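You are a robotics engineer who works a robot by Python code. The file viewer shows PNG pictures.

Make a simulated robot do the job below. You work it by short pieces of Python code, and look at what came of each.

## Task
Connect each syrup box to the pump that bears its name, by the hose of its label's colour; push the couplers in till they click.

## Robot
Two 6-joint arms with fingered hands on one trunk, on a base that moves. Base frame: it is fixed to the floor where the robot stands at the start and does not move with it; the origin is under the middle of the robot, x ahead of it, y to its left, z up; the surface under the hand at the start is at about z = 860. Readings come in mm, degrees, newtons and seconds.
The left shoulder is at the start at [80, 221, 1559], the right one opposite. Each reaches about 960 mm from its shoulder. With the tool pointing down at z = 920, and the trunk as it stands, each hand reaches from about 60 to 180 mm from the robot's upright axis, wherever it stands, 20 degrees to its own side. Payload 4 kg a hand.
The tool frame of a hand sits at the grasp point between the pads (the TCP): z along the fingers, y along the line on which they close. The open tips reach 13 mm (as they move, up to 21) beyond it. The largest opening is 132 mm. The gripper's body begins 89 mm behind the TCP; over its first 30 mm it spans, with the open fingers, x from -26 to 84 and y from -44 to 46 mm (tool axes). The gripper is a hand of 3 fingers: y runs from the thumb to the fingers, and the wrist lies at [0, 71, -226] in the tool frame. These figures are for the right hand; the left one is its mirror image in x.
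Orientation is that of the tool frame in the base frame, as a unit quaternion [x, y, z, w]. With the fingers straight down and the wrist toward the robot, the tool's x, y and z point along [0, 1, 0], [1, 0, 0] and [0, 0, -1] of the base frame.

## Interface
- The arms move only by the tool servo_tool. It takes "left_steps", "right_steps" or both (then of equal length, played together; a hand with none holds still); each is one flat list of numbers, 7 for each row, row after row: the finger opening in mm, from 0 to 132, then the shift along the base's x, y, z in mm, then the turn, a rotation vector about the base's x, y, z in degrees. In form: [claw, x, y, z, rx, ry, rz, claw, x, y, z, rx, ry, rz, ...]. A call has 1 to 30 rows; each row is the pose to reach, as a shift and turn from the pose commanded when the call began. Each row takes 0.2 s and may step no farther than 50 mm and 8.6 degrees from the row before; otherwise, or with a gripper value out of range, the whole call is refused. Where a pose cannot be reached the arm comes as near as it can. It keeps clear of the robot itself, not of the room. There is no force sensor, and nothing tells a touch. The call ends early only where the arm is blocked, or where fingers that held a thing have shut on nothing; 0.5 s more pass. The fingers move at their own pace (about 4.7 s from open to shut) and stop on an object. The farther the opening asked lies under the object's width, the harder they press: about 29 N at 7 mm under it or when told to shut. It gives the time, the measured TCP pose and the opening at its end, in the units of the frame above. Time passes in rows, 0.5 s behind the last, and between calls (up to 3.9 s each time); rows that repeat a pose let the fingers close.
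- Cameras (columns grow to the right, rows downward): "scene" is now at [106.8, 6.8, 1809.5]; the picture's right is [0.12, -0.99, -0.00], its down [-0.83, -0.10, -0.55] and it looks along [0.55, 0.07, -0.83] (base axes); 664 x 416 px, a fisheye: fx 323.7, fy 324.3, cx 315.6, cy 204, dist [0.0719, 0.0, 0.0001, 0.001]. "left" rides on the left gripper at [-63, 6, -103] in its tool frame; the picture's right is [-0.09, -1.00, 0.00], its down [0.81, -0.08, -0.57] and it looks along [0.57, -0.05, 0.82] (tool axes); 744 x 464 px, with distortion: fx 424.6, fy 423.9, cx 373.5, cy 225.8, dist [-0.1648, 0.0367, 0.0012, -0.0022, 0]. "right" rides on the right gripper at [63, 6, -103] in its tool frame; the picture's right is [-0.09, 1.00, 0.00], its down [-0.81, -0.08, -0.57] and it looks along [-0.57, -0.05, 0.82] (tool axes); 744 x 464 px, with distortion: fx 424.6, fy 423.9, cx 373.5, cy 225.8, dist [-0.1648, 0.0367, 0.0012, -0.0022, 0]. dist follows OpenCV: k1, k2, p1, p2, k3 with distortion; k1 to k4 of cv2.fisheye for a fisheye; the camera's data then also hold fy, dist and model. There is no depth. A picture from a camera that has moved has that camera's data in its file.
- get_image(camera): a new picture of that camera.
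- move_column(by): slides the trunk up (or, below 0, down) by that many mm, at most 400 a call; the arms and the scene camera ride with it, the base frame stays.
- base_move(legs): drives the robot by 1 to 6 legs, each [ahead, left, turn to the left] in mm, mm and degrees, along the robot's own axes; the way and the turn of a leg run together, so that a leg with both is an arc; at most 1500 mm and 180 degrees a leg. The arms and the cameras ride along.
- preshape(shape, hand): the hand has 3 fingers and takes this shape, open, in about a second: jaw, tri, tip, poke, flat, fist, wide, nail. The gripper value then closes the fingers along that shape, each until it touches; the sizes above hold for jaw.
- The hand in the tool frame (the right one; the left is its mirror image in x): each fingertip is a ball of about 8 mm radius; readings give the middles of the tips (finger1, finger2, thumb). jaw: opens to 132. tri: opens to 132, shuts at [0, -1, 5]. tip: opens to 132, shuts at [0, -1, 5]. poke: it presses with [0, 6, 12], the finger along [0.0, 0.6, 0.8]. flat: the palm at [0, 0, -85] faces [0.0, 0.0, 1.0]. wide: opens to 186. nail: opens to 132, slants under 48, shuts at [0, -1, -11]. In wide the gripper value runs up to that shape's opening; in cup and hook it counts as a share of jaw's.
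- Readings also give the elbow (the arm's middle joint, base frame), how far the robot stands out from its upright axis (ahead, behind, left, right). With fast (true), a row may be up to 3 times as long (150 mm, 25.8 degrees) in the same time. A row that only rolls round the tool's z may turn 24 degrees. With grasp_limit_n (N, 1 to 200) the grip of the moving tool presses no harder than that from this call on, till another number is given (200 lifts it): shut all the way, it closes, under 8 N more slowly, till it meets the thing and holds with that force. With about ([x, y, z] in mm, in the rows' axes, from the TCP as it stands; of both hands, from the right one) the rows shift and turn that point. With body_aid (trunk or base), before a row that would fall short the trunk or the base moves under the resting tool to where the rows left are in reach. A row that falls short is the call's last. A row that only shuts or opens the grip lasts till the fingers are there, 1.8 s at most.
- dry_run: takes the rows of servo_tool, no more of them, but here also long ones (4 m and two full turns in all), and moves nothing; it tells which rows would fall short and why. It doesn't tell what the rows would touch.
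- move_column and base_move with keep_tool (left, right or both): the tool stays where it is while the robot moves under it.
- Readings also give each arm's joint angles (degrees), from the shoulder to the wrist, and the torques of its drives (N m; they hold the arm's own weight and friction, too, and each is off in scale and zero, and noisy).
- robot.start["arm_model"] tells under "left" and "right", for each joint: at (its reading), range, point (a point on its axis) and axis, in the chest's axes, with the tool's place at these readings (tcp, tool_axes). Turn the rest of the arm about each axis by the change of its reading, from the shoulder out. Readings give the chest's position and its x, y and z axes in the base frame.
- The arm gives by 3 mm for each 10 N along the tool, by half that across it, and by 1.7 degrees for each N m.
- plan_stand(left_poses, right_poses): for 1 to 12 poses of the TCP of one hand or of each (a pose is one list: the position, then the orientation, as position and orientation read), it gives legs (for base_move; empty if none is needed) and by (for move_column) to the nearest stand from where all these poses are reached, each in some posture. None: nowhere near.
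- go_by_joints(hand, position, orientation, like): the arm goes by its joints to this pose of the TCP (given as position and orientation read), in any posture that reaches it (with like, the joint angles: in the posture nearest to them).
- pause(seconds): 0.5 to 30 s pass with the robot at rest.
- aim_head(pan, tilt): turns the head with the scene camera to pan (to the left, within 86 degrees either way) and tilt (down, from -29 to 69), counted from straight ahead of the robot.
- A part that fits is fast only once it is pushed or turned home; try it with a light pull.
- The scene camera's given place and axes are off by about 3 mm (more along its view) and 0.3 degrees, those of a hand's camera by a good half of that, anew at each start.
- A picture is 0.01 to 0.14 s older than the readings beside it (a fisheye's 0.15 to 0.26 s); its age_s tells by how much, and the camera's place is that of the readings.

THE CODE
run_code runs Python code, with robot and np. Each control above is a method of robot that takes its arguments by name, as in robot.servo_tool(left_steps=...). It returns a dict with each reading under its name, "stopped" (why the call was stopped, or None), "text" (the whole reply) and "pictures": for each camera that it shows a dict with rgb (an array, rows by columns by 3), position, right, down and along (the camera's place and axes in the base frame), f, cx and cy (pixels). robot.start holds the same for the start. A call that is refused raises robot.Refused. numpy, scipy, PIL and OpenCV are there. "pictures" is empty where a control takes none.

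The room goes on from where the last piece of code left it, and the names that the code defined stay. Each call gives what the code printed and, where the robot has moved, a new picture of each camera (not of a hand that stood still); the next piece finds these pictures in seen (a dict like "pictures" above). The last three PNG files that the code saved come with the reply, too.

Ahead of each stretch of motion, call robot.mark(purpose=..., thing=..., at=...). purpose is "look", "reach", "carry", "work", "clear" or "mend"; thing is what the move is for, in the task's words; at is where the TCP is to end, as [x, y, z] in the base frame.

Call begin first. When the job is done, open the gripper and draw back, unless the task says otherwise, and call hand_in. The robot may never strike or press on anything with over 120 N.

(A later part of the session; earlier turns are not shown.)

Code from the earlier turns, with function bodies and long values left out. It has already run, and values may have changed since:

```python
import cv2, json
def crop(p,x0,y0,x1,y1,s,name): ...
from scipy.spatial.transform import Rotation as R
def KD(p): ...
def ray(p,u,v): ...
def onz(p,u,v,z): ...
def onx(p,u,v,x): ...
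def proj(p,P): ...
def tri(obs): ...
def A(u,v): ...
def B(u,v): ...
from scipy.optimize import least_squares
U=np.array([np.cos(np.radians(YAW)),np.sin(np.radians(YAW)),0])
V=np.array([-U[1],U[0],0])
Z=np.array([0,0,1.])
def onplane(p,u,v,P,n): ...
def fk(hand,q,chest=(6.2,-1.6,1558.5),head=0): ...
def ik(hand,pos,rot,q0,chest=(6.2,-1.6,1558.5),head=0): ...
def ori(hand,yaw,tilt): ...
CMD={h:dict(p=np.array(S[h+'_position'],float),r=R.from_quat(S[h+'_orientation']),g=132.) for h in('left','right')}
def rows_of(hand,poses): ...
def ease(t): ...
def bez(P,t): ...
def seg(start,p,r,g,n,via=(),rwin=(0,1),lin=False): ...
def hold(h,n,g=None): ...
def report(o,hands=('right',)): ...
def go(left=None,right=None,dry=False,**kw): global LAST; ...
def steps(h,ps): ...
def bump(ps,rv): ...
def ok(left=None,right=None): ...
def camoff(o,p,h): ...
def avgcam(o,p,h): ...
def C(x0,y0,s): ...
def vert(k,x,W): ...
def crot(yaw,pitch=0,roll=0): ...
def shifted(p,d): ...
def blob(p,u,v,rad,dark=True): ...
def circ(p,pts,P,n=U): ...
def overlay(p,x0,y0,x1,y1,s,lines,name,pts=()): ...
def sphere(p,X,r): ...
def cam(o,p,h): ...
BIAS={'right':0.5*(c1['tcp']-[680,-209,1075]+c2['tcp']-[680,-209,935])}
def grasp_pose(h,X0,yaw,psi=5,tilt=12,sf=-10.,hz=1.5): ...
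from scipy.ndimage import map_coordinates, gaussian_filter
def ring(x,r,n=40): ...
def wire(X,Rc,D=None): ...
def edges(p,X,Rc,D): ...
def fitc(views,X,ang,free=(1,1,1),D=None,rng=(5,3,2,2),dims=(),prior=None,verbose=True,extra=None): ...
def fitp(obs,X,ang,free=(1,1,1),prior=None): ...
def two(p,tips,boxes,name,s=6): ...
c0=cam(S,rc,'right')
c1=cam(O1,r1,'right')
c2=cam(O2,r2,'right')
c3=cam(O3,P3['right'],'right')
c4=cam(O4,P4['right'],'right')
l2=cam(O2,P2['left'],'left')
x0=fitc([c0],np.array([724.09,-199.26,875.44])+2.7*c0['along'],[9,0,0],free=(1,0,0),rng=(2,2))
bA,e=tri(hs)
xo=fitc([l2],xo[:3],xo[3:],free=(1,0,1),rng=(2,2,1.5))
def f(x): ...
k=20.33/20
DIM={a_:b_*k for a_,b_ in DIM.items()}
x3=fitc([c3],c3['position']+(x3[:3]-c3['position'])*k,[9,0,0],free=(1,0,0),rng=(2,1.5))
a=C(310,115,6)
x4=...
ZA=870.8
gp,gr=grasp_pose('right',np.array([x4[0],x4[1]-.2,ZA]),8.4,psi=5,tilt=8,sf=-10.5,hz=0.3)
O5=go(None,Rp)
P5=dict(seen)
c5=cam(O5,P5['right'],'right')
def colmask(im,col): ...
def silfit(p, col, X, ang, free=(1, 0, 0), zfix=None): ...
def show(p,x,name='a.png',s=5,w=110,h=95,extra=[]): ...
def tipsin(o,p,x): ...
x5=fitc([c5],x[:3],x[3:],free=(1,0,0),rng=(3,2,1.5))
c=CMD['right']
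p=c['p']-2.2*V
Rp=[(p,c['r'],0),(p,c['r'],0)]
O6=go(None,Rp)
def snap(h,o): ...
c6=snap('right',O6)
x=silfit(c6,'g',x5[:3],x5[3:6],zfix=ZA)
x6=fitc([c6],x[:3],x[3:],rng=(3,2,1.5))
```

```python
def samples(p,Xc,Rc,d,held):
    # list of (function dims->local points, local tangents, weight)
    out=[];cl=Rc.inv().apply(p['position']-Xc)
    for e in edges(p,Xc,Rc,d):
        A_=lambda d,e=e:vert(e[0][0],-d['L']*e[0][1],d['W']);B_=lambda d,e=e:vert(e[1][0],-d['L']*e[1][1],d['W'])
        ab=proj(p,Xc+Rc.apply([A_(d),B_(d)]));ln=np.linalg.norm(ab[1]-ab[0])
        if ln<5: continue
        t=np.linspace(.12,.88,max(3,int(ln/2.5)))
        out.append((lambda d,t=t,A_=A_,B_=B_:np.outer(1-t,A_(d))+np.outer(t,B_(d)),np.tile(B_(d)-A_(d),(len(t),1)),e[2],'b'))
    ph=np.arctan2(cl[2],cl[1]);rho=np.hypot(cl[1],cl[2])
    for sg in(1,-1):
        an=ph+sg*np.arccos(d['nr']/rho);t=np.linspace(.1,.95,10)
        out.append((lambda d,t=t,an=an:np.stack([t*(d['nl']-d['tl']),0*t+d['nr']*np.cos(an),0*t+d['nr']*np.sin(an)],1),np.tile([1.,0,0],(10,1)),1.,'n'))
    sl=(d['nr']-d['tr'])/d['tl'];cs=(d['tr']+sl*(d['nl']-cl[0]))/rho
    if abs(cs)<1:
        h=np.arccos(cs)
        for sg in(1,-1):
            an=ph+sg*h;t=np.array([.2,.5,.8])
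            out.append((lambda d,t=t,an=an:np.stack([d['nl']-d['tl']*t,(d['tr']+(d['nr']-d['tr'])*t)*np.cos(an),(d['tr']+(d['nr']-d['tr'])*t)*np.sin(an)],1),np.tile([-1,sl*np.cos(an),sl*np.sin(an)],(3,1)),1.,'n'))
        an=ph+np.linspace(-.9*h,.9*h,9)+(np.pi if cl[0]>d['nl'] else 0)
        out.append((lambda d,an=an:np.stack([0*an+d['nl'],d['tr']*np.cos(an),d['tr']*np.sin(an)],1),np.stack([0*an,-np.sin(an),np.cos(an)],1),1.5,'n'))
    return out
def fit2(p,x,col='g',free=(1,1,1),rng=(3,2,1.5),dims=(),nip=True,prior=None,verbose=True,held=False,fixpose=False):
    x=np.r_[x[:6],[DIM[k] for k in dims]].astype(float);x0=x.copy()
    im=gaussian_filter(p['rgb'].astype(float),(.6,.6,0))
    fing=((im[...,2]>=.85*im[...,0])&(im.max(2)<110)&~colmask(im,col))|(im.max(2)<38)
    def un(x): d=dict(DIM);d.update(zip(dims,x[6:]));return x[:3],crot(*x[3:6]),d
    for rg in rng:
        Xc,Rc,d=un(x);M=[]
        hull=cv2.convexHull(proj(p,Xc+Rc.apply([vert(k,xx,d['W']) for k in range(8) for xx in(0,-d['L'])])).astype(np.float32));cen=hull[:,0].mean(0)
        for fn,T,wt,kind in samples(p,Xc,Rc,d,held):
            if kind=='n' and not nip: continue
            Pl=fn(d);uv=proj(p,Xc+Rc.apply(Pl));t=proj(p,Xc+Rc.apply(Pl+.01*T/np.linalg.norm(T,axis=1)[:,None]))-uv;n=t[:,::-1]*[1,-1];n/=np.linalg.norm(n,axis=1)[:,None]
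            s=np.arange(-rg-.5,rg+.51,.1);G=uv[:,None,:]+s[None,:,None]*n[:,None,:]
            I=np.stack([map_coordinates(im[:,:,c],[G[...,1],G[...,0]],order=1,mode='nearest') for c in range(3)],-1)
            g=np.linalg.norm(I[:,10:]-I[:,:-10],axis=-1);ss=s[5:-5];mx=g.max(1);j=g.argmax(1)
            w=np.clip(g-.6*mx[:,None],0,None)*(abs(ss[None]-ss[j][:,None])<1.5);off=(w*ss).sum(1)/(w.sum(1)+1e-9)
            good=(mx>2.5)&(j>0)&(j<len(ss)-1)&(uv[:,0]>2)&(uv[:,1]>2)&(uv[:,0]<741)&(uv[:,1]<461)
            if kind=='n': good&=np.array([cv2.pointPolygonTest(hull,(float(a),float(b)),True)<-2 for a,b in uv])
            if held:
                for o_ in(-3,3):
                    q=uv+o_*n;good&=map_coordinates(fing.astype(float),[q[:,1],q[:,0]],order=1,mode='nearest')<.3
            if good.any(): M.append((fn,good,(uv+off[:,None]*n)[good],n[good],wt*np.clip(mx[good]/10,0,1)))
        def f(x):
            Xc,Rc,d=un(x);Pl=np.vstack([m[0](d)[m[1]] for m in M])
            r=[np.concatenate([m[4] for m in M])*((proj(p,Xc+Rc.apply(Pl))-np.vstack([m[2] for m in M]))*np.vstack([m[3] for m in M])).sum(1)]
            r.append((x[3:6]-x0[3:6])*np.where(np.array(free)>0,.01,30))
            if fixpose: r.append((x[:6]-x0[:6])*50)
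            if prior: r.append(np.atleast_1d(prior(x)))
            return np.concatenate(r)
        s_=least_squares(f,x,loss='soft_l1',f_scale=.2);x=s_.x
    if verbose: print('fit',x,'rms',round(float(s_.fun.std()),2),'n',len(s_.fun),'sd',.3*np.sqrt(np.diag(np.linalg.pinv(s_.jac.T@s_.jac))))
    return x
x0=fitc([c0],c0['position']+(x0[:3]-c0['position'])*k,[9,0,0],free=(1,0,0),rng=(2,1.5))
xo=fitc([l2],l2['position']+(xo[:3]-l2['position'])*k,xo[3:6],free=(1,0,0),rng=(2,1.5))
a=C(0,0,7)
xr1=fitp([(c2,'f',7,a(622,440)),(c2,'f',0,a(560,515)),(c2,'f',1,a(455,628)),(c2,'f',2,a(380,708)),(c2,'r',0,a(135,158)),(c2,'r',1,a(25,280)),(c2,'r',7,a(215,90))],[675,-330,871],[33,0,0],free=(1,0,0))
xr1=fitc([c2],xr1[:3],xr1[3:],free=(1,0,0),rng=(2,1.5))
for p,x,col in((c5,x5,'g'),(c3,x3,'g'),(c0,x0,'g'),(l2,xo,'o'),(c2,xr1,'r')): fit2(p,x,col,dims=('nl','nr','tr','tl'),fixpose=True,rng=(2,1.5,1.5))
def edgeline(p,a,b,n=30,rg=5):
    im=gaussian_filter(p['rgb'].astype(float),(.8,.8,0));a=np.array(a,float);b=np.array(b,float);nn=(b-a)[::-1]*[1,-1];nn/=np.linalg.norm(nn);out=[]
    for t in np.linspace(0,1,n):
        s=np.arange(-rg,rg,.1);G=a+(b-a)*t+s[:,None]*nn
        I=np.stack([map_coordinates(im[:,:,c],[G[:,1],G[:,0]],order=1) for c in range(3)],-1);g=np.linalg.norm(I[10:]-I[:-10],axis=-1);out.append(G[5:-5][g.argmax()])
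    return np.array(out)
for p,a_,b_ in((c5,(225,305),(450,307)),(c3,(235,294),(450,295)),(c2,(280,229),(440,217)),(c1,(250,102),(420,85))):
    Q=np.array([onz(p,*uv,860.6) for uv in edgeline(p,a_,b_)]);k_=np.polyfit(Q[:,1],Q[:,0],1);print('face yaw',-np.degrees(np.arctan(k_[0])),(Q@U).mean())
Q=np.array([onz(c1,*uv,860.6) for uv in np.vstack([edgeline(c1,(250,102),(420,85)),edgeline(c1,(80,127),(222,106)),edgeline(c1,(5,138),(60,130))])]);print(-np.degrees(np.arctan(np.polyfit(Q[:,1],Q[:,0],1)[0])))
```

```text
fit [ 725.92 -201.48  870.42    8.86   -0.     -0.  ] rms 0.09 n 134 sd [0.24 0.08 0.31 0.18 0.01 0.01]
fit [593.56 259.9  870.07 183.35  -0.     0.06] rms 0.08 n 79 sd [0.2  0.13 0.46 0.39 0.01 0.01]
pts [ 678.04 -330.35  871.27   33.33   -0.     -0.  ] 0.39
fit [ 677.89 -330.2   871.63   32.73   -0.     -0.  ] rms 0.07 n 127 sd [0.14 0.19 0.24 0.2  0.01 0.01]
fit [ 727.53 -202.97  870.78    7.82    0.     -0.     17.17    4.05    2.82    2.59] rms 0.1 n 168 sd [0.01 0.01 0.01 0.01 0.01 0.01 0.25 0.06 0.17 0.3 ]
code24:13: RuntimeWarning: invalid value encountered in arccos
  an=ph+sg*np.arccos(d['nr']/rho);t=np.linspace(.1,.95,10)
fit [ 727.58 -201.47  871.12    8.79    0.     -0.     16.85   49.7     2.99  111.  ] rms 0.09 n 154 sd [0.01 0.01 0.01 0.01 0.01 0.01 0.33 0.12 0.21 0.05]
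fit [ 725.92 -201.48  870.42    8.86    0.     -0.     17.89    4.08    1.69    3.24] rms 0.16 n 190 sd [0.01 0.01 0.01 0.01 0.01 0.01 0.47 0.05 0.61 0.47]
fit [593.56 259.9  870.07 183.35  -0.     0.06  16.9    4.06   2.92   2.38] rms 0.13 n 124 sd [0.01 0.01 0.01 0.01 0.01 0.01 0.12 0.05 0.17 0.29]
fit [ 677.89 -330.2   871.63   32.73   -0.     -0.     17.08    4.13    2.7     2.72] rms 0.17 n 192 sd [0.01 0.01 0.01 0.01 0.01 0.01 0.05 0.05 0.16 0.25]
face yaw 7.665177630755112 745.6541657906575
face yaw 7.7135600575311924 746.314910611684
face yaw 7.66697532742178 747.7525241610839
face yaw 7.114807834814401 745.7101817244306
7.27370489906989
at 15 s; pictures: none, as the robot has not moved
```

```python
DIM.update(nl=17.1,nr=4.06,tr=2.8,tl=2.6)
YAW=7.5;U=np.array([np.cos(np.radians(YAW)),np.sin(np.radians(YAW)),0]);V=np.array([-U[1],U[0],0])
def ringpos(p,guess,n=None,dia=35.95,name=None):
    # socket centre from the white ring's outline (its size gives the range)
    n=U if n is None else n;vv=np.cross(Z,n);im=gaussian_filter(p['rgb'].astype(float),(.6,.6,0));X=np.array(guess,float);t=np.linspace(0,2*np.pi,120,endpoint=False)
    D=np.outer(np.cos(t),vv)+np.outer(np.sin(t),Z)
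    for rg in(12,5,2.5):
        uv=proj(p,X+D*dia/2);tg=np.roll(uv,-1,0)-np.roll(uv,1,0);nn=tg[:,::-1]*[1,-1];nn/=np.linalg.norm(nn,axis=1)[:,None];nn*=np.sign(((uv-uv.mean(0))*nn).sum(1))[:,None]
        s=np.arange(-rg-.5,rg+.51,.1);G=uv[:,None]+s[None,:,None]*nn[:,None];I=map_coordinates(im[:,:,2],[G[...,1],G[...,0]],order=1,mode='nearest');g=I[:,:-10]-I[:,10:];ss=s[5:-5];mx=g.max(1);j=g.argmax(1)
        w=np.clip(g-.6*mx[:,None],0,None)*(abs(ss[None]-ss[j][:,None])<1.5);q=uv+((w*ss).sum(1)/(w.sum(1)+1e-9))[:,None]*nn
        col=lambda q:np.stack([map_coordinates(im[:,:,c],[q[:,1],q[:,0]],order=1,mode='nearest') for c in range(3)],1)
        o_,i_=col(q+3*nn),col(q-3*nn)
        good=(mx>3)&(o_[:,0]>1.5*o_[:,2])&(o_[:,0]>1.1*o_[:,1])&(o_[:,0]<1.9*o_[:,1])&(i_[:,0]>i_[:,2])&(q[:,1]<460)&(q[:,1]>3)&(q[:,0]>3)&(q[:,0]<740)
        r=least_squares(lambda X:((proj(p,X+D[good]*dia/2)-q[good])*nn[good]).sum(1),X,loss='soft_l1',f_scale=.2);X=r.x
    print('ring',X,'uv',round(X@U,2),round(X@V,2),'n',good.sum(),'rms',round(r.fun.std(),2));return X
def align(h,p,x,sock,gap,n=None,keep_roll=True):
    # commanded pose that puts the nipple tip `gap` in front of the socket, on its axis
    n=U if n is None else n;Rc=crot(*x[3:6]);ax=Rc.apply([1,0,0]);c_=np.cross(ax,n)
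    dR=R.from_rotvec(c_/np.linalg.norm(c_)*np.arctan2(np.linalg.norm(c_),ax@n));tip=x[:3]+ax*DIM['nl']
    new=sock-gap*n+dR.apply(p['tcp']-tip);e=tip-sock
    print('tip-socket uvz',np.array([e@n,e@np.cross(Z,n),e[2]]),'turn',dR.as_rotvec(degrees=True))
    return CMD[h]['p']+new-p['tcp'],dR*CMD[h]['r']
x6=fit2(c6,x6,'g',held=True);show(c6,x6)
for p in(c2,c3,c5): ringpos(p,bA)
sA=ringpos(c6,bA)
tp,tr_=align('right',c6,x6,sA,6)
tp=tp+(c6['tcp']-CMD['right']['p']-BIAS['right'])*.7
Rp=seg(CMD['right'],tp,tr_,0,7,via=[CMD['right']['p']+[0,0,25],tp-8*U])
if ok(None,Rp):
    robot.mark(purpose='carry',thing='green hose coupler to the APPLE box',at=(tp+BIAS['right']).tolist())
    O7=go(None,Rp);c7=snap('right',O7)
def carry_x(p0,x,p1):
    dR=p1['rot']*p0['rot'].inv();e=(dR*crot(*x[3:6])).as_euler('ZYX',degrees=True)
    return np.r_[p1['position']+dR.apply(x[:3]-p0['position']),e[0],-e[1],e[2]]
x7=fit2(c7,carry_x(c6,x6,c7),'g',held=True);sA=ringpos(c7,sA);align('right',c7,x7,sA,6);tipsin(O7,c7,x7)
def sockwire(s,n=None,r=4.7): n=U if n is None else n;return [(s+crot(np.degrees(np.arctan2(n[1],n[0]))).apply(ring(0,r)),(255,0,255))]
show(c7,x7,extra=sockwire(sA))
```

```text
fit [ 727.57 -202.38  870.2     7.76    0.1    -0.32] rms 0.11 n 140 sd [0.21 0.04 0.19 0.09 0.11 0.27]
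ring [ 777.67 -233.26  907.26] uv 740.57 -332.77 n 120 rms 0.09
ring [ 776.7  -233.48  906.17] uv 739.58 -332.86 n 120 rms 0.13
ring [ 776.89 -233.19  905.85] uv 739.81 -332.6 n 117 rms 0.15
ring [ 776.91 -232.42  905.07] uv 739.93 -331.84 n 120 rms 0.22
tip-socket uvz [-27.91  36.3  -34.84] turn [-0.01  0.1  -0.26]
R (np.float64(12.71489189730732), np.float64(0.051884600821142234))
t 16.7 stopped None chest [5.4, 0.5, 1418.1] base [-1.9, -0.0, 0.0]
right pos [733.0, -236.8, 910.0] err uvz [-1.41  1.97  2.02] rot err [ 0.36 -0.02 -0.11] grip 18.2
   tips [[12.6, 15.4, 3.8], [-12.1, 16.4, 5.4], [0.2, -14.2, 1.6]] 
   q [-4.2, 37.8, 0.0, 56.9, -38.4, -81.7, -94.7] tau [1.51, 18.83, -0.22, 8.15, -0.31, 0.21, 0.12]
fit [ 748.24 -236.15  909.85    7.21   -1.67   -1.81] rms 0.21 n 32 sd [0.86 0.19 0.74 0.37 0.48 2.17]
ring [ 776.71 -232.51  906.23] uv 739.72 -331.9 n 94 rms 0.11
tip-socket uvz [-11.61   0.02   3.13] turn [ 0.22 -1.66  0.28]
  tip [-28.61  15.38  -6.04]
  tip [-4.22 18.87 -3.47]
  tip [-13.8  -12.87  -1.89]
at 17 s; pictures: scene, right, a.png
```

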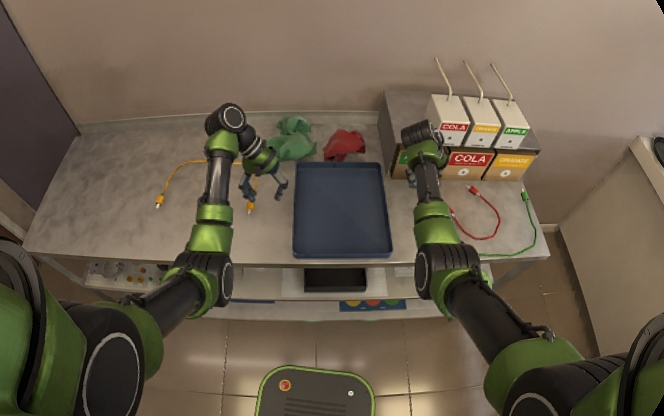

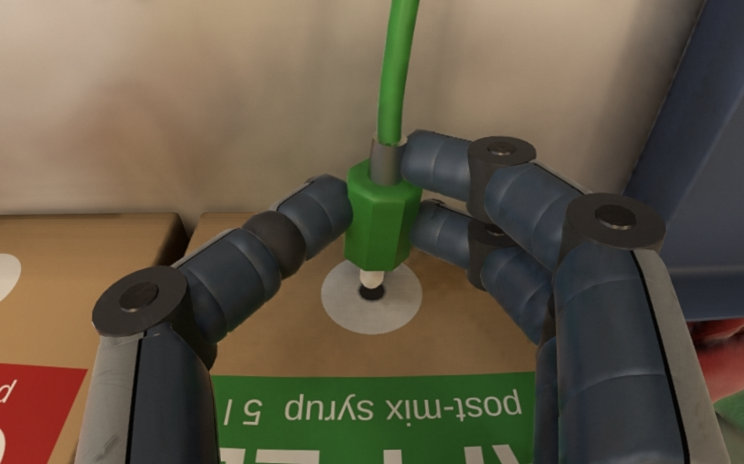

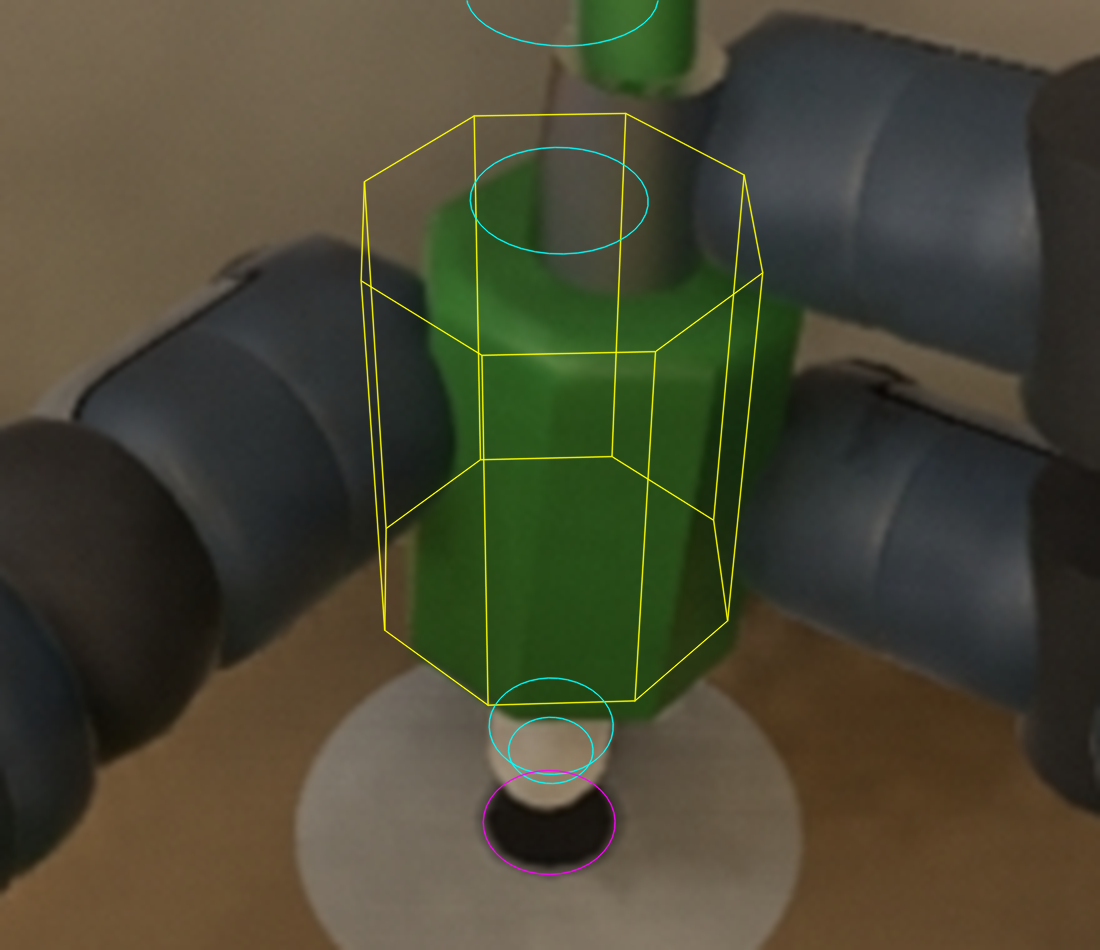

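```python
def showC(p,x,s=5,w=110,h=95):
    u,v=proj(p,x[:3]+crot(*x[3:6]).apply([-8,0,0]))[0].astype(int);return C(max(0,u-w),max(0,v-h),s)
a=showC(c7,x7)
x=fitp([(c7,'f',2,a(515,718)),(c7,'f',1,a(652,719)),(c7,'f',3,a(413,648)),(c7,'f',0,a(740,648)),(c7,'r',2,a(552,378)),(c7,'r',1,a(714,380)),(c7,'r',0,a(803,310)),(c7,'r',4,a(430,210))],x7[:3],[3,0,5])
x7=fit2(c7,x,'g',held=True,rng=(2,1.5,1.5));align('right',c7,x7,sA,6);tipsin(O7,c7,x7)
c7b=snap('right',O7);x7b=fit2(c7b,x7,'g',held=True);sAb=ringpos(c7b,sA);align('right',c7b,x7b,sAb,6)
show(c7b,x7b,extra=sockwire(sAb));print(c7['position'],c7b['position'])
```

```text
pts [ 753.47 -234.19  906.73    3.02    0.76   -3.19] 0.32
fit [ 754.34 -234.34  906.22    2.51    1.53   -4.62] rms 0.23 n 138 sd [0.33 0.06 0.26 0.12 0.25 0.3 ]
tip-socket uvz [-5.38 -0.38  0.46] turn [-0.2   1.52  4.99]
  tip [-36.14  11.44  -0.61]
  tip [-12.01  16.91   0.61]
  tip [-18.86 -15.5    2.65]
fit [ 754.53 -234.3   906.07    2.47    1.62   -4.46] rms 0.23 n 138 sd [0.35 0.06 0.28 0.12 0.26 0.32]
ring [ 776.71 -232.5   906.23] uv 739.72 -331.9 n 94 rms 0.11
tip-socket uvz [-5.2  -0.38  0.33] turn [-0.21  1.6   5.03]
[ 658.08 -249.8  1000.58] [ 658.08 -249.8  1000.58]
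at 17 s; pictures: a.png
```

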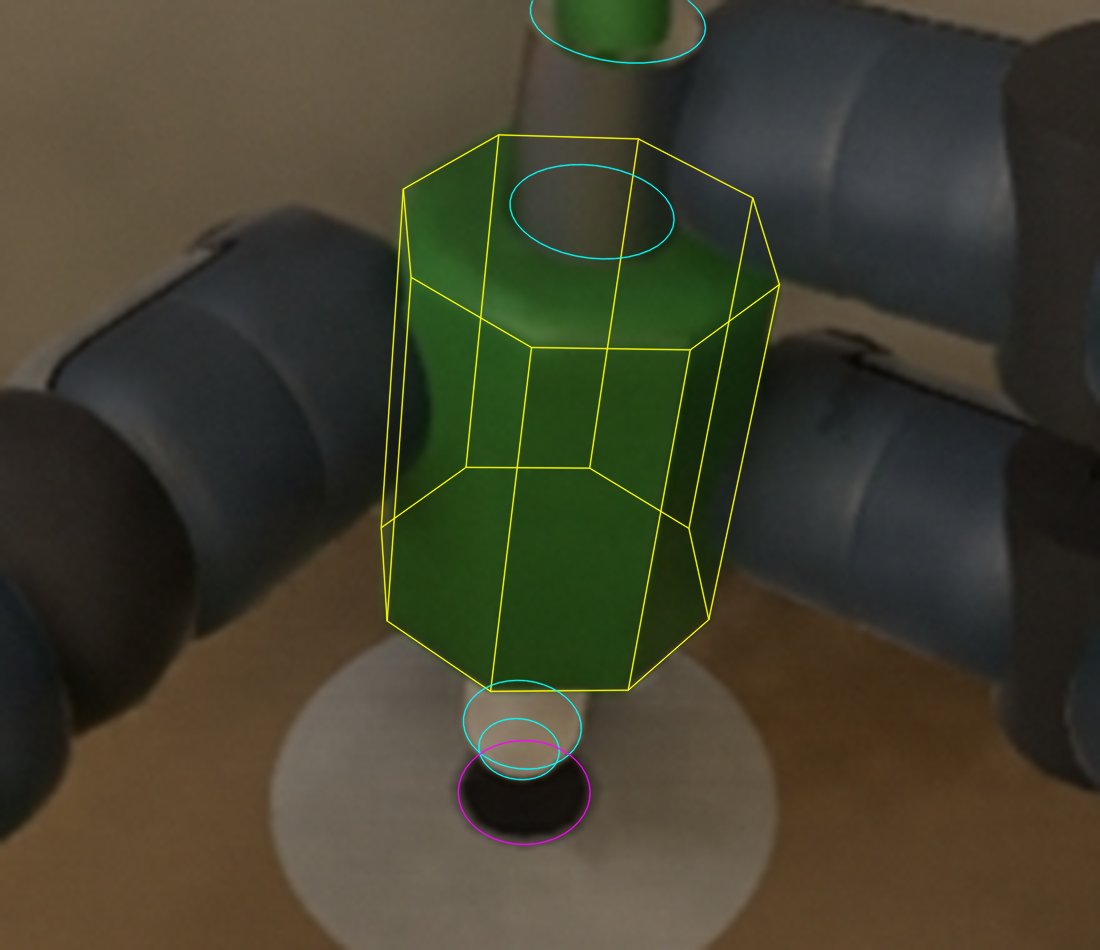

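```python
def approach(h,p,x,sock,g_al,depths,n_al=3,n=None):
    n=U if n is None else n
    tp,tr_=align(h,p,x,sock,g_al,n);ps=seg(CMD[h],tp,tr_,0,n_al,lin=True)
    return ps+[(tp+(g_al+d)*n,tr_,0) for d in depths]
xa=0.5*(x7+x7b);tip=xa[:3]+crot(*xa[3:6]).apply([DIM['nl'],0,0]);xa[3]=3.0;xa[4]=0.7;xa[:3]=tip-crot(*xa[3:6]).apply([DIM['nl'],0,0])
Rp=approach('right',c7,xa,sA,2.5,[0,3,6,9])
robot.mark(purpose='work',thing='green hose coupler into the APPLE box',at=(Rp[-1][0]+8*U+BIAS['right']).tolist())
O8=go(None,Rp);c8=snap('right',O8)
x8=fit2(c8,carry_x(c7,x7,c8),'g',held=True);s8=ringpos(c8,sA);align('right',c8,x8,s8,0);tipsin(O8,c8,x8);show(c8,x8,extra=sockwire(s8))
```

```text
tip-socket uvz [-5.29 -0.38  0.39] turn [-0.09  0.69  4.5 ]
t 18.7 stopped None chest [5.8, 0.0, 1418.6] base [-2.0, -0.0, 0.0]
right pos [744.8, -238.6, 909.4] err uvz [-4.26  1.31  1.34] rot err [0.26 0.15 0.02] grip 18.4
   tips [[12.6, 15.4, 3.8], [-12.1, 16.4, 5.4], [0.2, -14.2, 1.6]] 
   q [-3.7, 40.4, 0.0, 52.2, -37.6, -77.7, -98.0] tau [0.81, 21.65, 0.13, 8.71, -0.25, 1.06, 0.64]
fit [ 766.15 -234.09  905.39    7.      1.     -4.73] rms 0.19 n 119 sd [0.41 0.11 0.33 0.18 0.35 0.32]
ring [ 777.6  -232.85  905.77] uv 740.56 -332.36 n 87 rms 0.13
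tip-socket uvz [ 5.58  0.12 -0.09] turn [-0.13  0.99  0.5 ]
  tip [-35.42  11.28  -1.3 ]
  tip [-11.3   16.82  -0.23]
  tip [-18.06 -15.61   1.92]
at 19 s; pictures: scene, right, a.png
```

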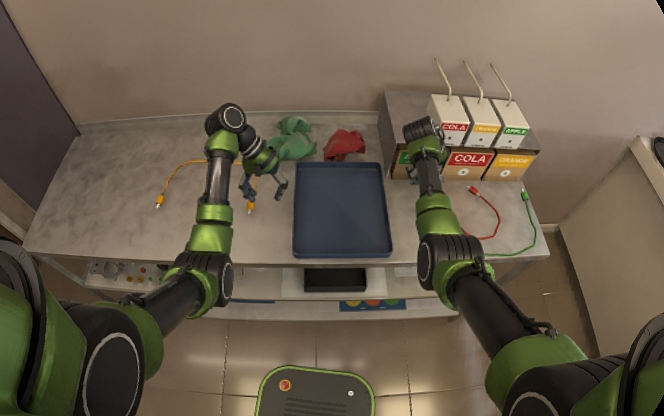

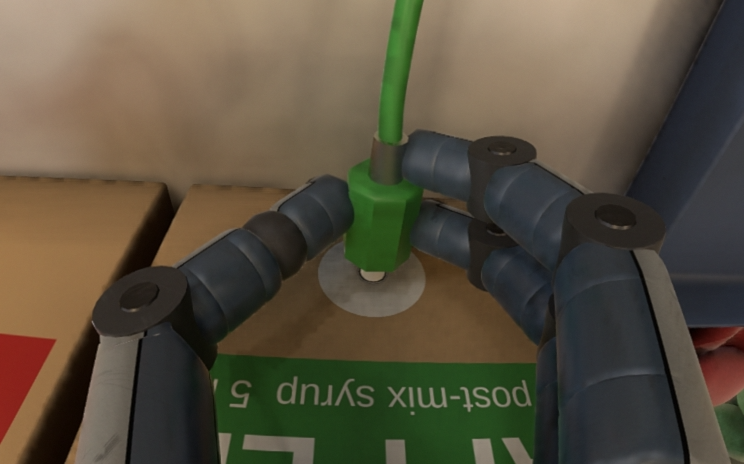

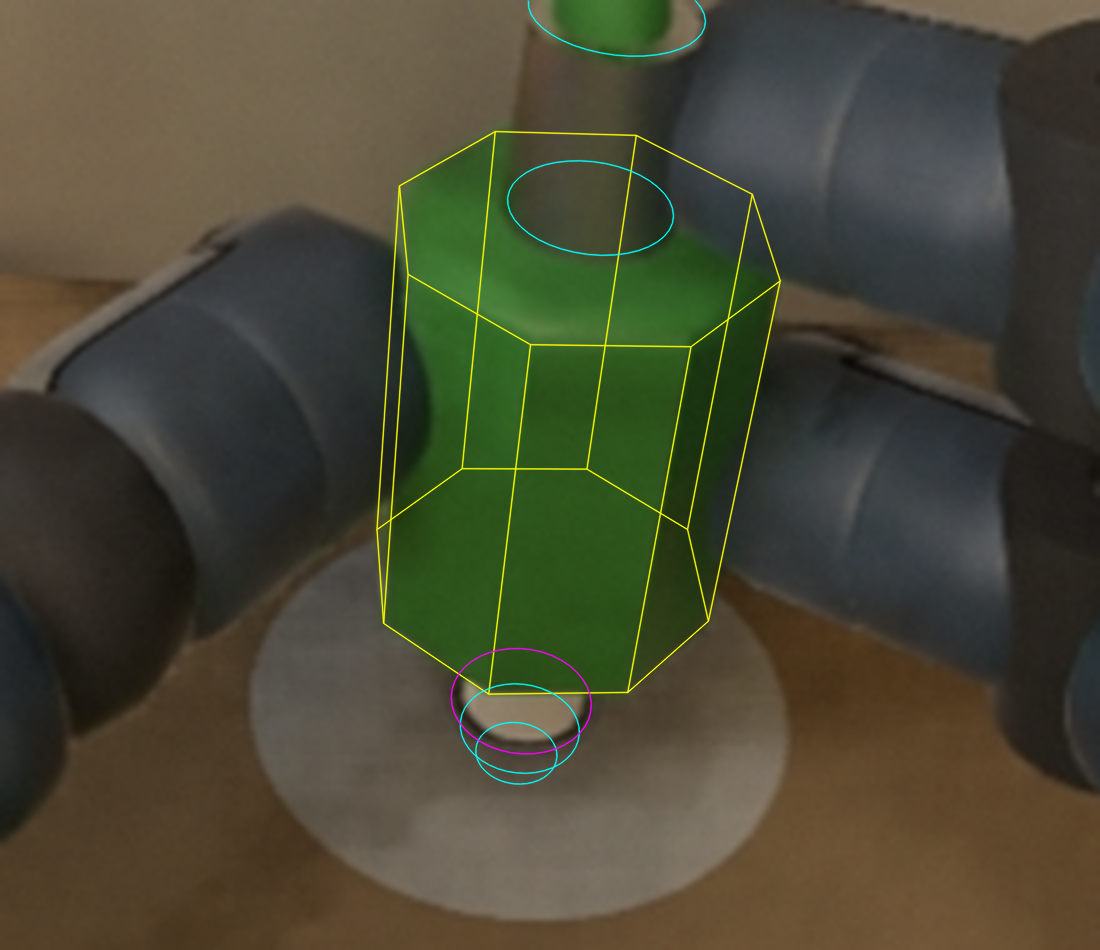

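```python
def force(h,o,oref):
    q=np.array(o[h+'_joint angles']);ch=np.array(o['chest position']);hd=o['robot x, y, heading'][2];J=[]
    for i in range(7):
        d=np.zeros(7);d[i]=.01;J.append((fk(h,q+d,ch,hd)[0]-fk(h,q,ch,hd)[0])/np.radians(.01)/1000)
    J=np.array(J);dt=np.array(o[h+'_joint torques'])-oref[h+'_joint torques'];w=np.array([1,.8,0,1.3,5,5,5])
    F=np.linalg.lstsq(J*w[:,None],dt*w,rcond=None)[0];print('force by hand uvz',np.array([F@U,F@V,F[2]]));return F
def line(h,ds,n=None,g=None): n=U if n is None else n;c=CMD[h];return [(c['p']+d*n,c['r'],c['g'] if g is None else g) for d in ds]
force('right',O8,O7)
O9=go(None,line('right',[3,6,9,11,13,13]));c9=snap('right',O9);force('right',O9,O7)
x9=fit2(c9,carry_x(c8,x8,c9),'g',held=True,nip=False,free=(1,0,1));s9=ringpos(c9,sA);align('right',c9,x9,s9,0);tipsin(O9,c9,x9);show(c9,x9,extra=sockwire(s9))
```

```text
force by hand uvz [4.24 0.08 0.  ]
t 20.2 stopped None chest [2.9, -0.1, 1418.3] base [-2.0, -0.0, 0.0]
right pos [755.8, -236.0, 909.7] err uvz [-6.02  2.45  1.64] rot err [0.21 0.5  0.01] grip 18.6
   tips [[12.6, 15.4, 3.8], [-12.1, 16.4, 5.4], [0.7, -13.0, 1.2]] 
   q [-3.8, 43.7, 0.0, 46.2, -38.0, -75.8, -96.4] tau [-0.37, 23.69, -0.02, 10.9, -0.08, 2.39, 1.32]
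force by hand uvz [10.57  0.56 -0.24]
fit [ 775.37 -231.94  906.      6.91    0.65   -6.24] rms 0.18 n 124 sd [0.25 0.07 0.24 0.19 0.01 0.33]
ring [ 776.46 -231.89  905.83] uv 739.54 -331.26 n 54 rms 0.11
tip-socket uvz [16.02 -0.08  0.37] turn [-0.09  0.65  0.59]
  tip [-34.45  10.99  -2.43]
  tip [-10.34  16.57  -1.36]
  tip [-17.8  -14.79   1.14]
at 20 s; pictures: scene, right, a.png
```

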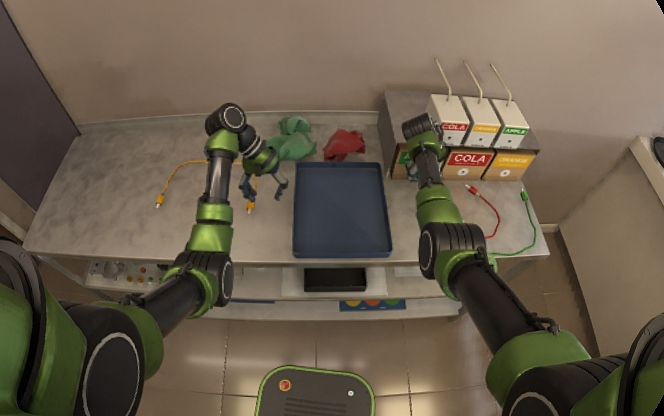

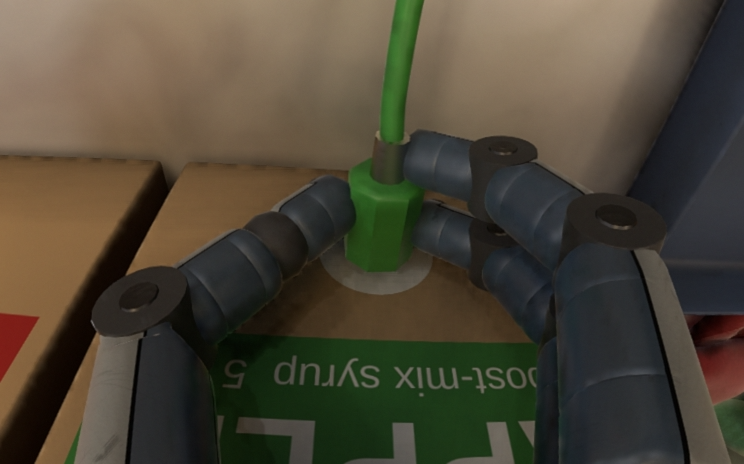

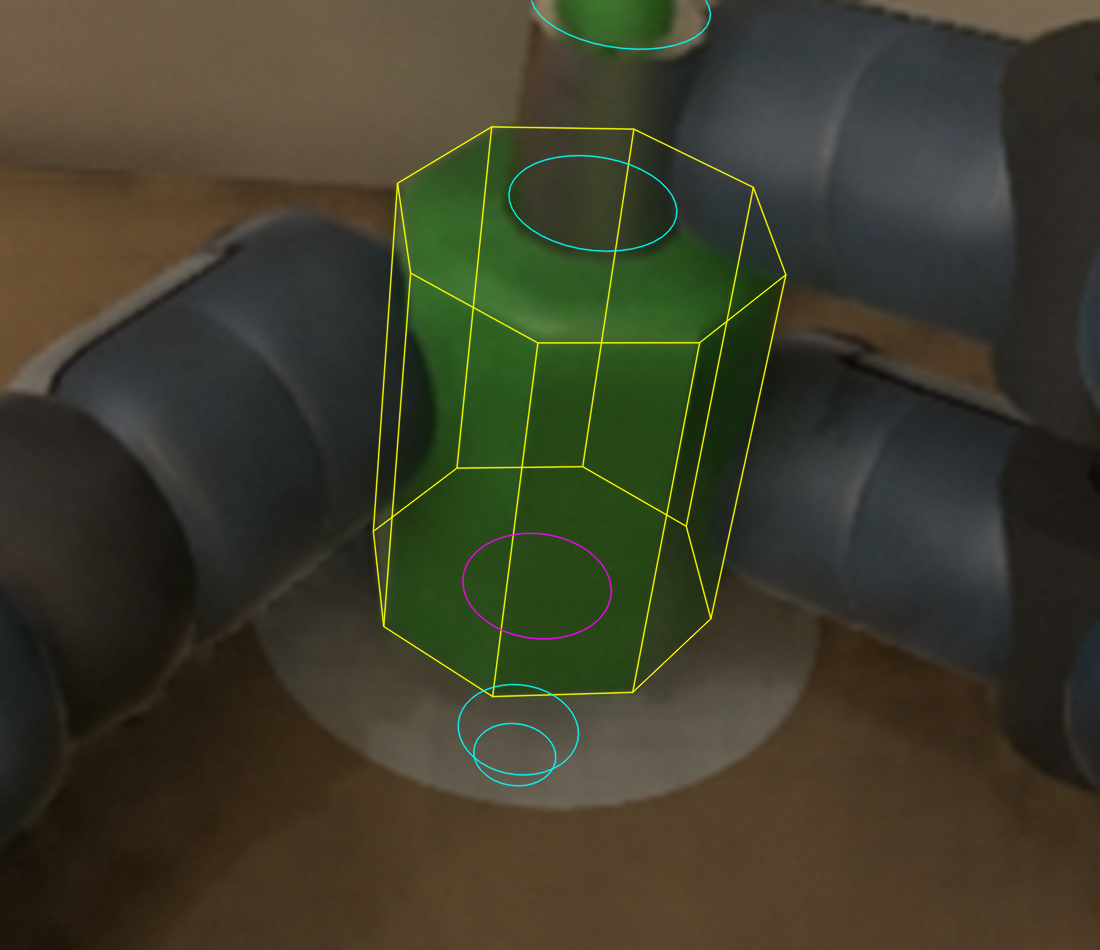

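```python
O10=go(None,line('right',[2,4,4]));c10=snap('right',O10);force('right',O10,O7)
x10=fit2(c10,carry_x(c9,x9,c10),'g',held=True,nip=False,free=(1,0,1));s10=ringpos(c10,sA);align('right',c10,x10,s10,0);tipsin(O10,c10,x10);show(c10,x10,extra=sockwire(s10))
```

```text
t 21.0 stopped None chest [2.3, -0.0, 1419.2] base [-2.1, -0.0, 0.0]
right pos [756.4, -238.1, 908.5] err uvz [-9.7   0.29  0.44] rot err [0.07 0.58 0.13] grip 18.7
   tips [[12.6, 15.4, 3.8], [-12.1, 16.4, 5.4], [0.7, -13.0, 1.2]] 
   q [-3.7, 44.7, 0.0, 44.2, -38.1, -75.2, -96.1] tau [0.17, 26.66, -0.06, 12.05, -0.14, 4.17, 2.28]
force by hand uvz [19.84 -1.27 -3.54]
fit [ 776.21 -233.03  905.5     7.11    0.55   -6.42] rms 0.15 n 133 sd [0.22 0.06 0.21 0.17 0.01 0.26]
ring [ 776.01 -233.18  905.79] uv 738.94 -332.48 n 53 rms 0.11
tip-socket uvz [17.32  0.01 -0.13] turn [-0.07  0.54  0.39]
  tip [-34.53  10.54  -1.92]
  tip [-10.41  16.09  -0.86]
  tip [-17.92 -15.26   1.71]
at 21 s; pictures: scene, a.png
```

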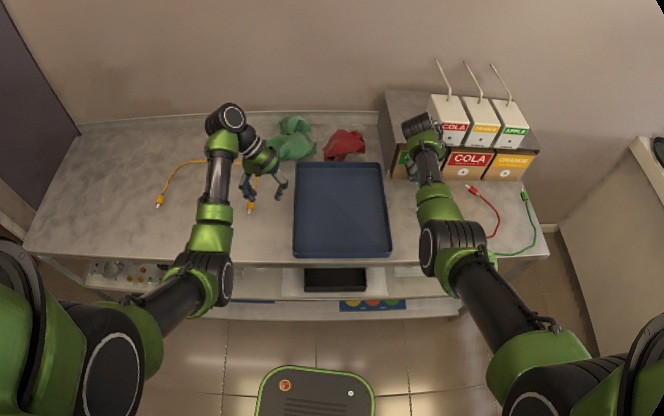

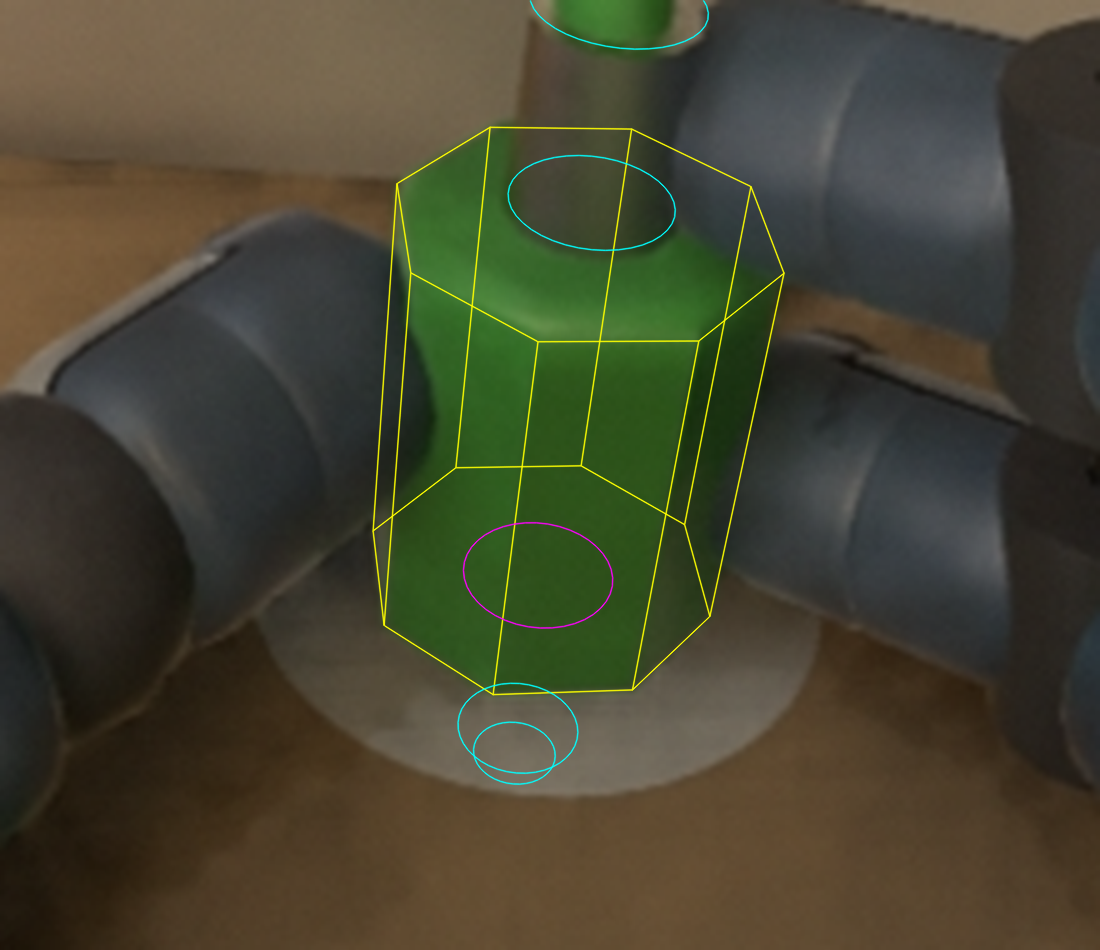

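```python
O11=go(None,line('right',[-4,-8,-11.5,-11.5]));c11=snap('right',O11);force('right',O11,O7)
x11=fit2(c11,carry_x(c10,x10,c11),'g',held=True,nip=False,free=(1,0,1));s11=ringpos(c11,sA);align('right',c11,x11,s11,0);tipsin(O11,c11,x11);show(c11,x11,extra=sockwire(s11))
```

```text
t 22.1 stopped None chest [8.4, 0.1, 1419.1] base [-1.5, -0.0, 0.0]
right pos [756.7, -236.2, 909.0] err uvz [2.35 2.13 0.94] rot err [ 0.18 -0.09  0.01] grip 18.7
   tips [[12.6, 15.4, 3.8], [-12.1, 16.4, 5.4], [-0.3, -13.5, 2.0]] 
   q [-3.8, 42.2, 0.0, 49.2, -37.9, -76.5, -96.9] tau [0.22, 17.92, 0.33, 7.6, -0.17, -1.31, -0.49]
force by hand uvz [-7.98  2.62  4.5 ]
fit [ 778.73 -232.45  905.58    6.36    1.23   -6.77] rms 0.11 n 120 sd [0.26 0.07 0.23 0.17 0.01 0.31]
ring [ 777.67 -232.71  906.3 ] uv 740.65 -332.23 n 53 rms 0.12
tip-socket uvz [18.17 -0.22 -0.35] turn [-0.16  1.22  1.14]
  tip [-36.79  10.51  -0.61]
  tip [-12.74  16.32   0.45]
  tip [-18.74 -15.39   2.31]
at 22 s; pictures: scene, a.png
```

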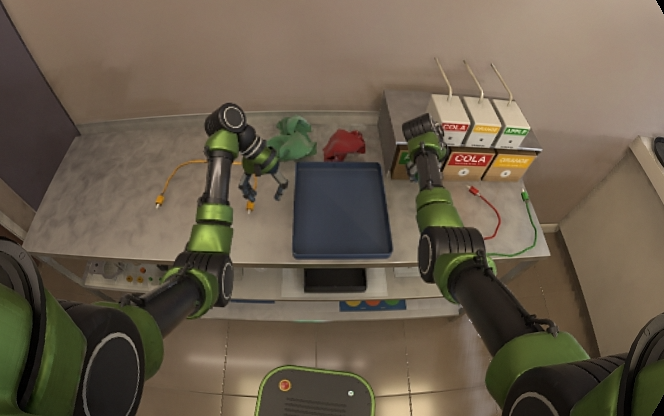

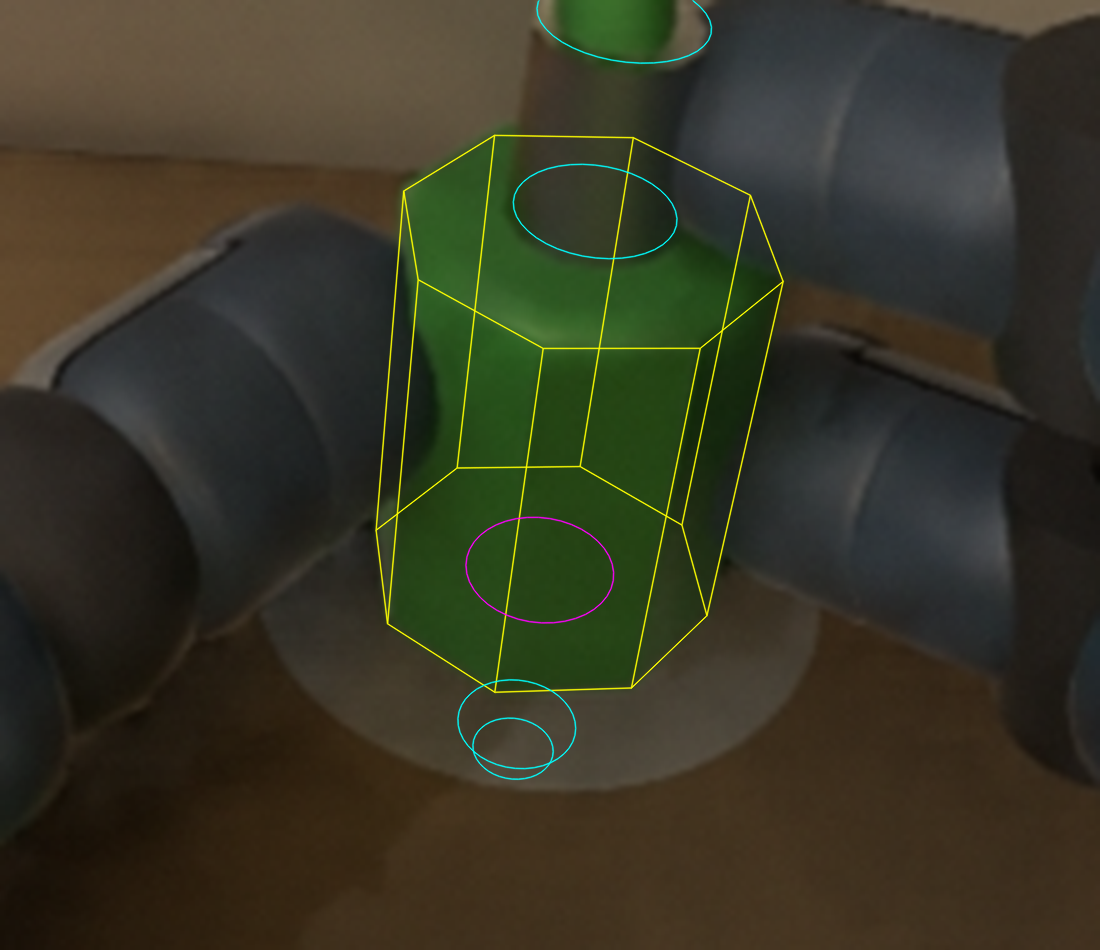

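```python
a=C(20,40,6)
xr2=fitp([(c1,'f',7,a(470,225)),(c1,'f',0,a(440,250)),(c1,'f',1,a(415,312)),(c1,'f',2,a(404,358)),(c1,'r',7,a(272,118)),(c1,'r',0,a(238,145)),(c1,'r',1,a(205,205)),(c1,'r',2,a(197,248))],[755,-425,871],[55,0,0],free=(1,0,0),prior=lambda x:(x[2]-ZA)*3)
xr2=fit2(c1,xr2,'r',free=(1,0,0),rng=(2,1.5),prior=lambda x:(x[2]-ZA)*3);show(c1,xr2,w=60,h=50,s=8)
ch=np.array(O11['chest position'])
for psi in(3,6,9):
    gp,gr=grasp_pose('right',xr2[:3],xr2[3],psi=psi,tilt=8,sf=-11,hz=0.)
    print(psi,gp,gp@U,ik('right',gp,gr,[20,43,0,40,3,-41,-160],ch))
```

```text
pts [ 763.77 -422.76  870.84   51.34   -0.     -0.  ] 0.71
fit [ 763.45 -423.32  870.78   51.12   -0.      0.  ] rms 0.3 n 124 sd [0.1  0.11 0.11 0.33 0.01 0.01]
in coupler frame: front [-11.    18.29   0.68] thumb [-21.12 -18.29   0.  ] rear [-34.73  17.05  -2.66]
3 [ 749.12 -440.85  874.74] 685.1691443426243 (array([  19.19,   44.76,    0.  ,   37.88,   -7.02,  -42.41, -156.96]), 1.3367756261400009e-12)
in coupler frame: front [-11.    18.53   0.68] thumb [-19.19 -18.53   0.  ] rear [-34.64  16.05  -2.66]
6 [ 749.99 -440.31  874.74] 686.1056421975869 (array([  19.49,   45.2 ,    0.  ,   37.05,   -3.89,  -41.72, -161.75]), 2.8554176574204113e-12)
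in coupler frame: front [-11.    18.72   0.68] thumb [-17.24 -18.72   0.  ] rear [-34.47  15.    -2.66]
9 [ 750.89 -439.75  874.74] 687.0629744797418 (array([  19.77,   45.73,    0.  ,   36.04,   -0.68,  -41.12, -166.64]), 3.714338982896738e-13)
at 22 s; pictures: a.png
```

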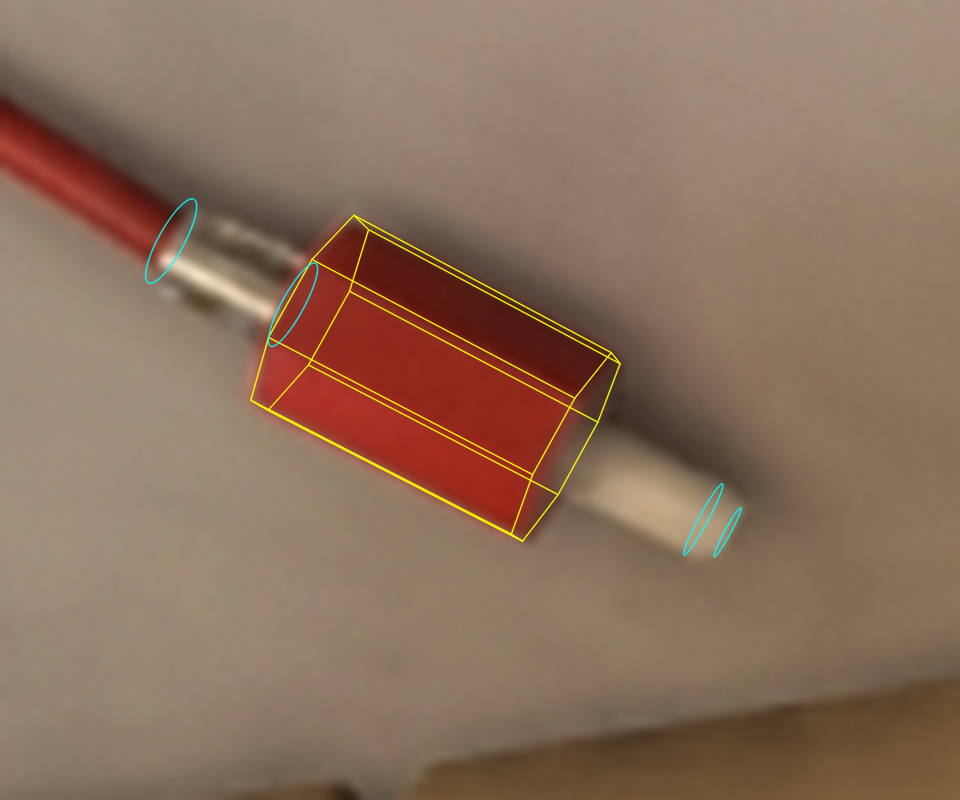

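```python
def toolpt(p,u,v,x):
    o,d=ray(p,u,v);o=p['rot'].inv().apply(o-p['tcp']);d=p['rot'].inv().apply(d);return o+d*(x-o[0])/d[0]
print([toolpt(c5,*uv,10.5) for uv in((114,305),(66,325),(642,221),(693,238))],[toolpt(c3,*uv,10.5) for uv in((105,307),(59,328),(654,224),(705,240))])
BIAS['right']=np.array([-1.3,1.3,2.3])
gp,gr=grasp_pose('right',xr2[:3],xr2[3],psi=5,tilt=8,sf=-11,hz=0.)
pre=gp-9*U+[0,0,24]-BIAS['right']
c=CMD['right'];p0=c['p']+2*U
robot.mark(purpose='clear',thing='green hose coupler',at=(p0-14*U+[0,0,24]).tolist())
Rp=[(p0,c['r'],34)]*4+[(p0-4*U+[0,0,8],c['r'],34),(p0-14*U+[0,0,24],c['r'],34)]
Rp2=seg(Rp[-1],pre,gr,33,13,via=[p0-50*U+[0,0,60]-20*V,pre-20*U+[0,0,45]+30*V])
if ok(None,Rp+Rp2):
    O12=go(None,Rp);c12=snap('right',O12)
    robot.mark(purpose='reach',thing='red hose coupler',at=gp.tolist())
    O13=go(None,Rp2);c13=snap('right',O13)
    x=silfit(c13,'r',xr2[:3],xr2[3:6],zfix=ZA);x13=fit2(c13,x,'r',free=(1,0,0));show(c13,x13)
    s12=ringpos(c12,sA);x12=fit2(c12,np.r_[s12,7.5,0,-6],'g',nip=False,held=True);align('right',c12,x12,s12,0);show(c12,x12,'b.png')
```

```text
[array([ 10.5 , -50.28, -46.34]), array([ 10.5 , -58.42, -51.39]), array([ 10.5 ,  57.07, -31.26]), array([ 10.5 ,  65.03, -38.27])] [array([ 10.5 , -52.67, -46.26]), array([ 10.5 , -60.31, -51.55]), array([ 10.5 ,  58.66, -33.26]), array([ 10.5 ,  66.61, -39.91])]
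in coupler frame: front [-11.    18.46   0.68] thumb [-19.84 -18.46   0.  ] rear [-34.68  16.38  -2.66]
R (np.float64(27.367907931001522), np.float64(3.9171904767600063))
t 24.0 stopped None chest [5.1, 0.0, 1418.7] base [-1.9, -0.0, 0.0]
right pos [741.8, -238.6, 933.4] err uvz [-0.74  1.7   1.34] rot err [0.28 0.04 0.02] grip 34.8
   tips [[12.1, 26.4, 5.0], [-11.7, 24.3, 5.7], [0.0, -26.3, 3.9]] 
   q [-3.7, 39.2, 0.0, 58.6, -37.0, -81.7, -101.1] tau [1.1, 18.31, -0.11, 8.48, -0.24, 0.04, 0.14]
t 27.8 stopped None chest [5.1, -1.2, 1418.5] base [-1.9, -0.0, 0.0]
right pos [740.0, -441.8, 899.2] err uvz [-1.91  1.43  2.76] rot err [0.19 0.17 0.11] grip 33.9
   tips [[11.5, 25.2, 4.4], [-11.7, 24.3, 5.7], [0.1, -25.0, 4.0]] 
   q [19.7, 41.1, 0.0, 49.3, -3.8, -49.9, -161.6] tau [0.63, 19.1, 0.76, 8.99, -0.01, 0.42, 0.24]
fit [ 763.25 -422.25  870.71   52.     -0.      0.  ] rms 0.09 n 151 sd [0.11 0.13 0.17 0.08 0.01 0.01]
ring [ 777.92 -232.56  906.09] uv 740.91 -332.11 n 92 rms 0.12
fit [ 777.82 -232.34  906.17    7.02    0.36   -6.31] rms 0.13 n 152 sd [0.23 0.07 0.22 0.16 0.33 0.23]
tip-socket uvz [17.03  0.09  0.19] turn [-0.05  0.36  0.48]
at 28 s; pictures: scene, right, a.png, b.png
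```

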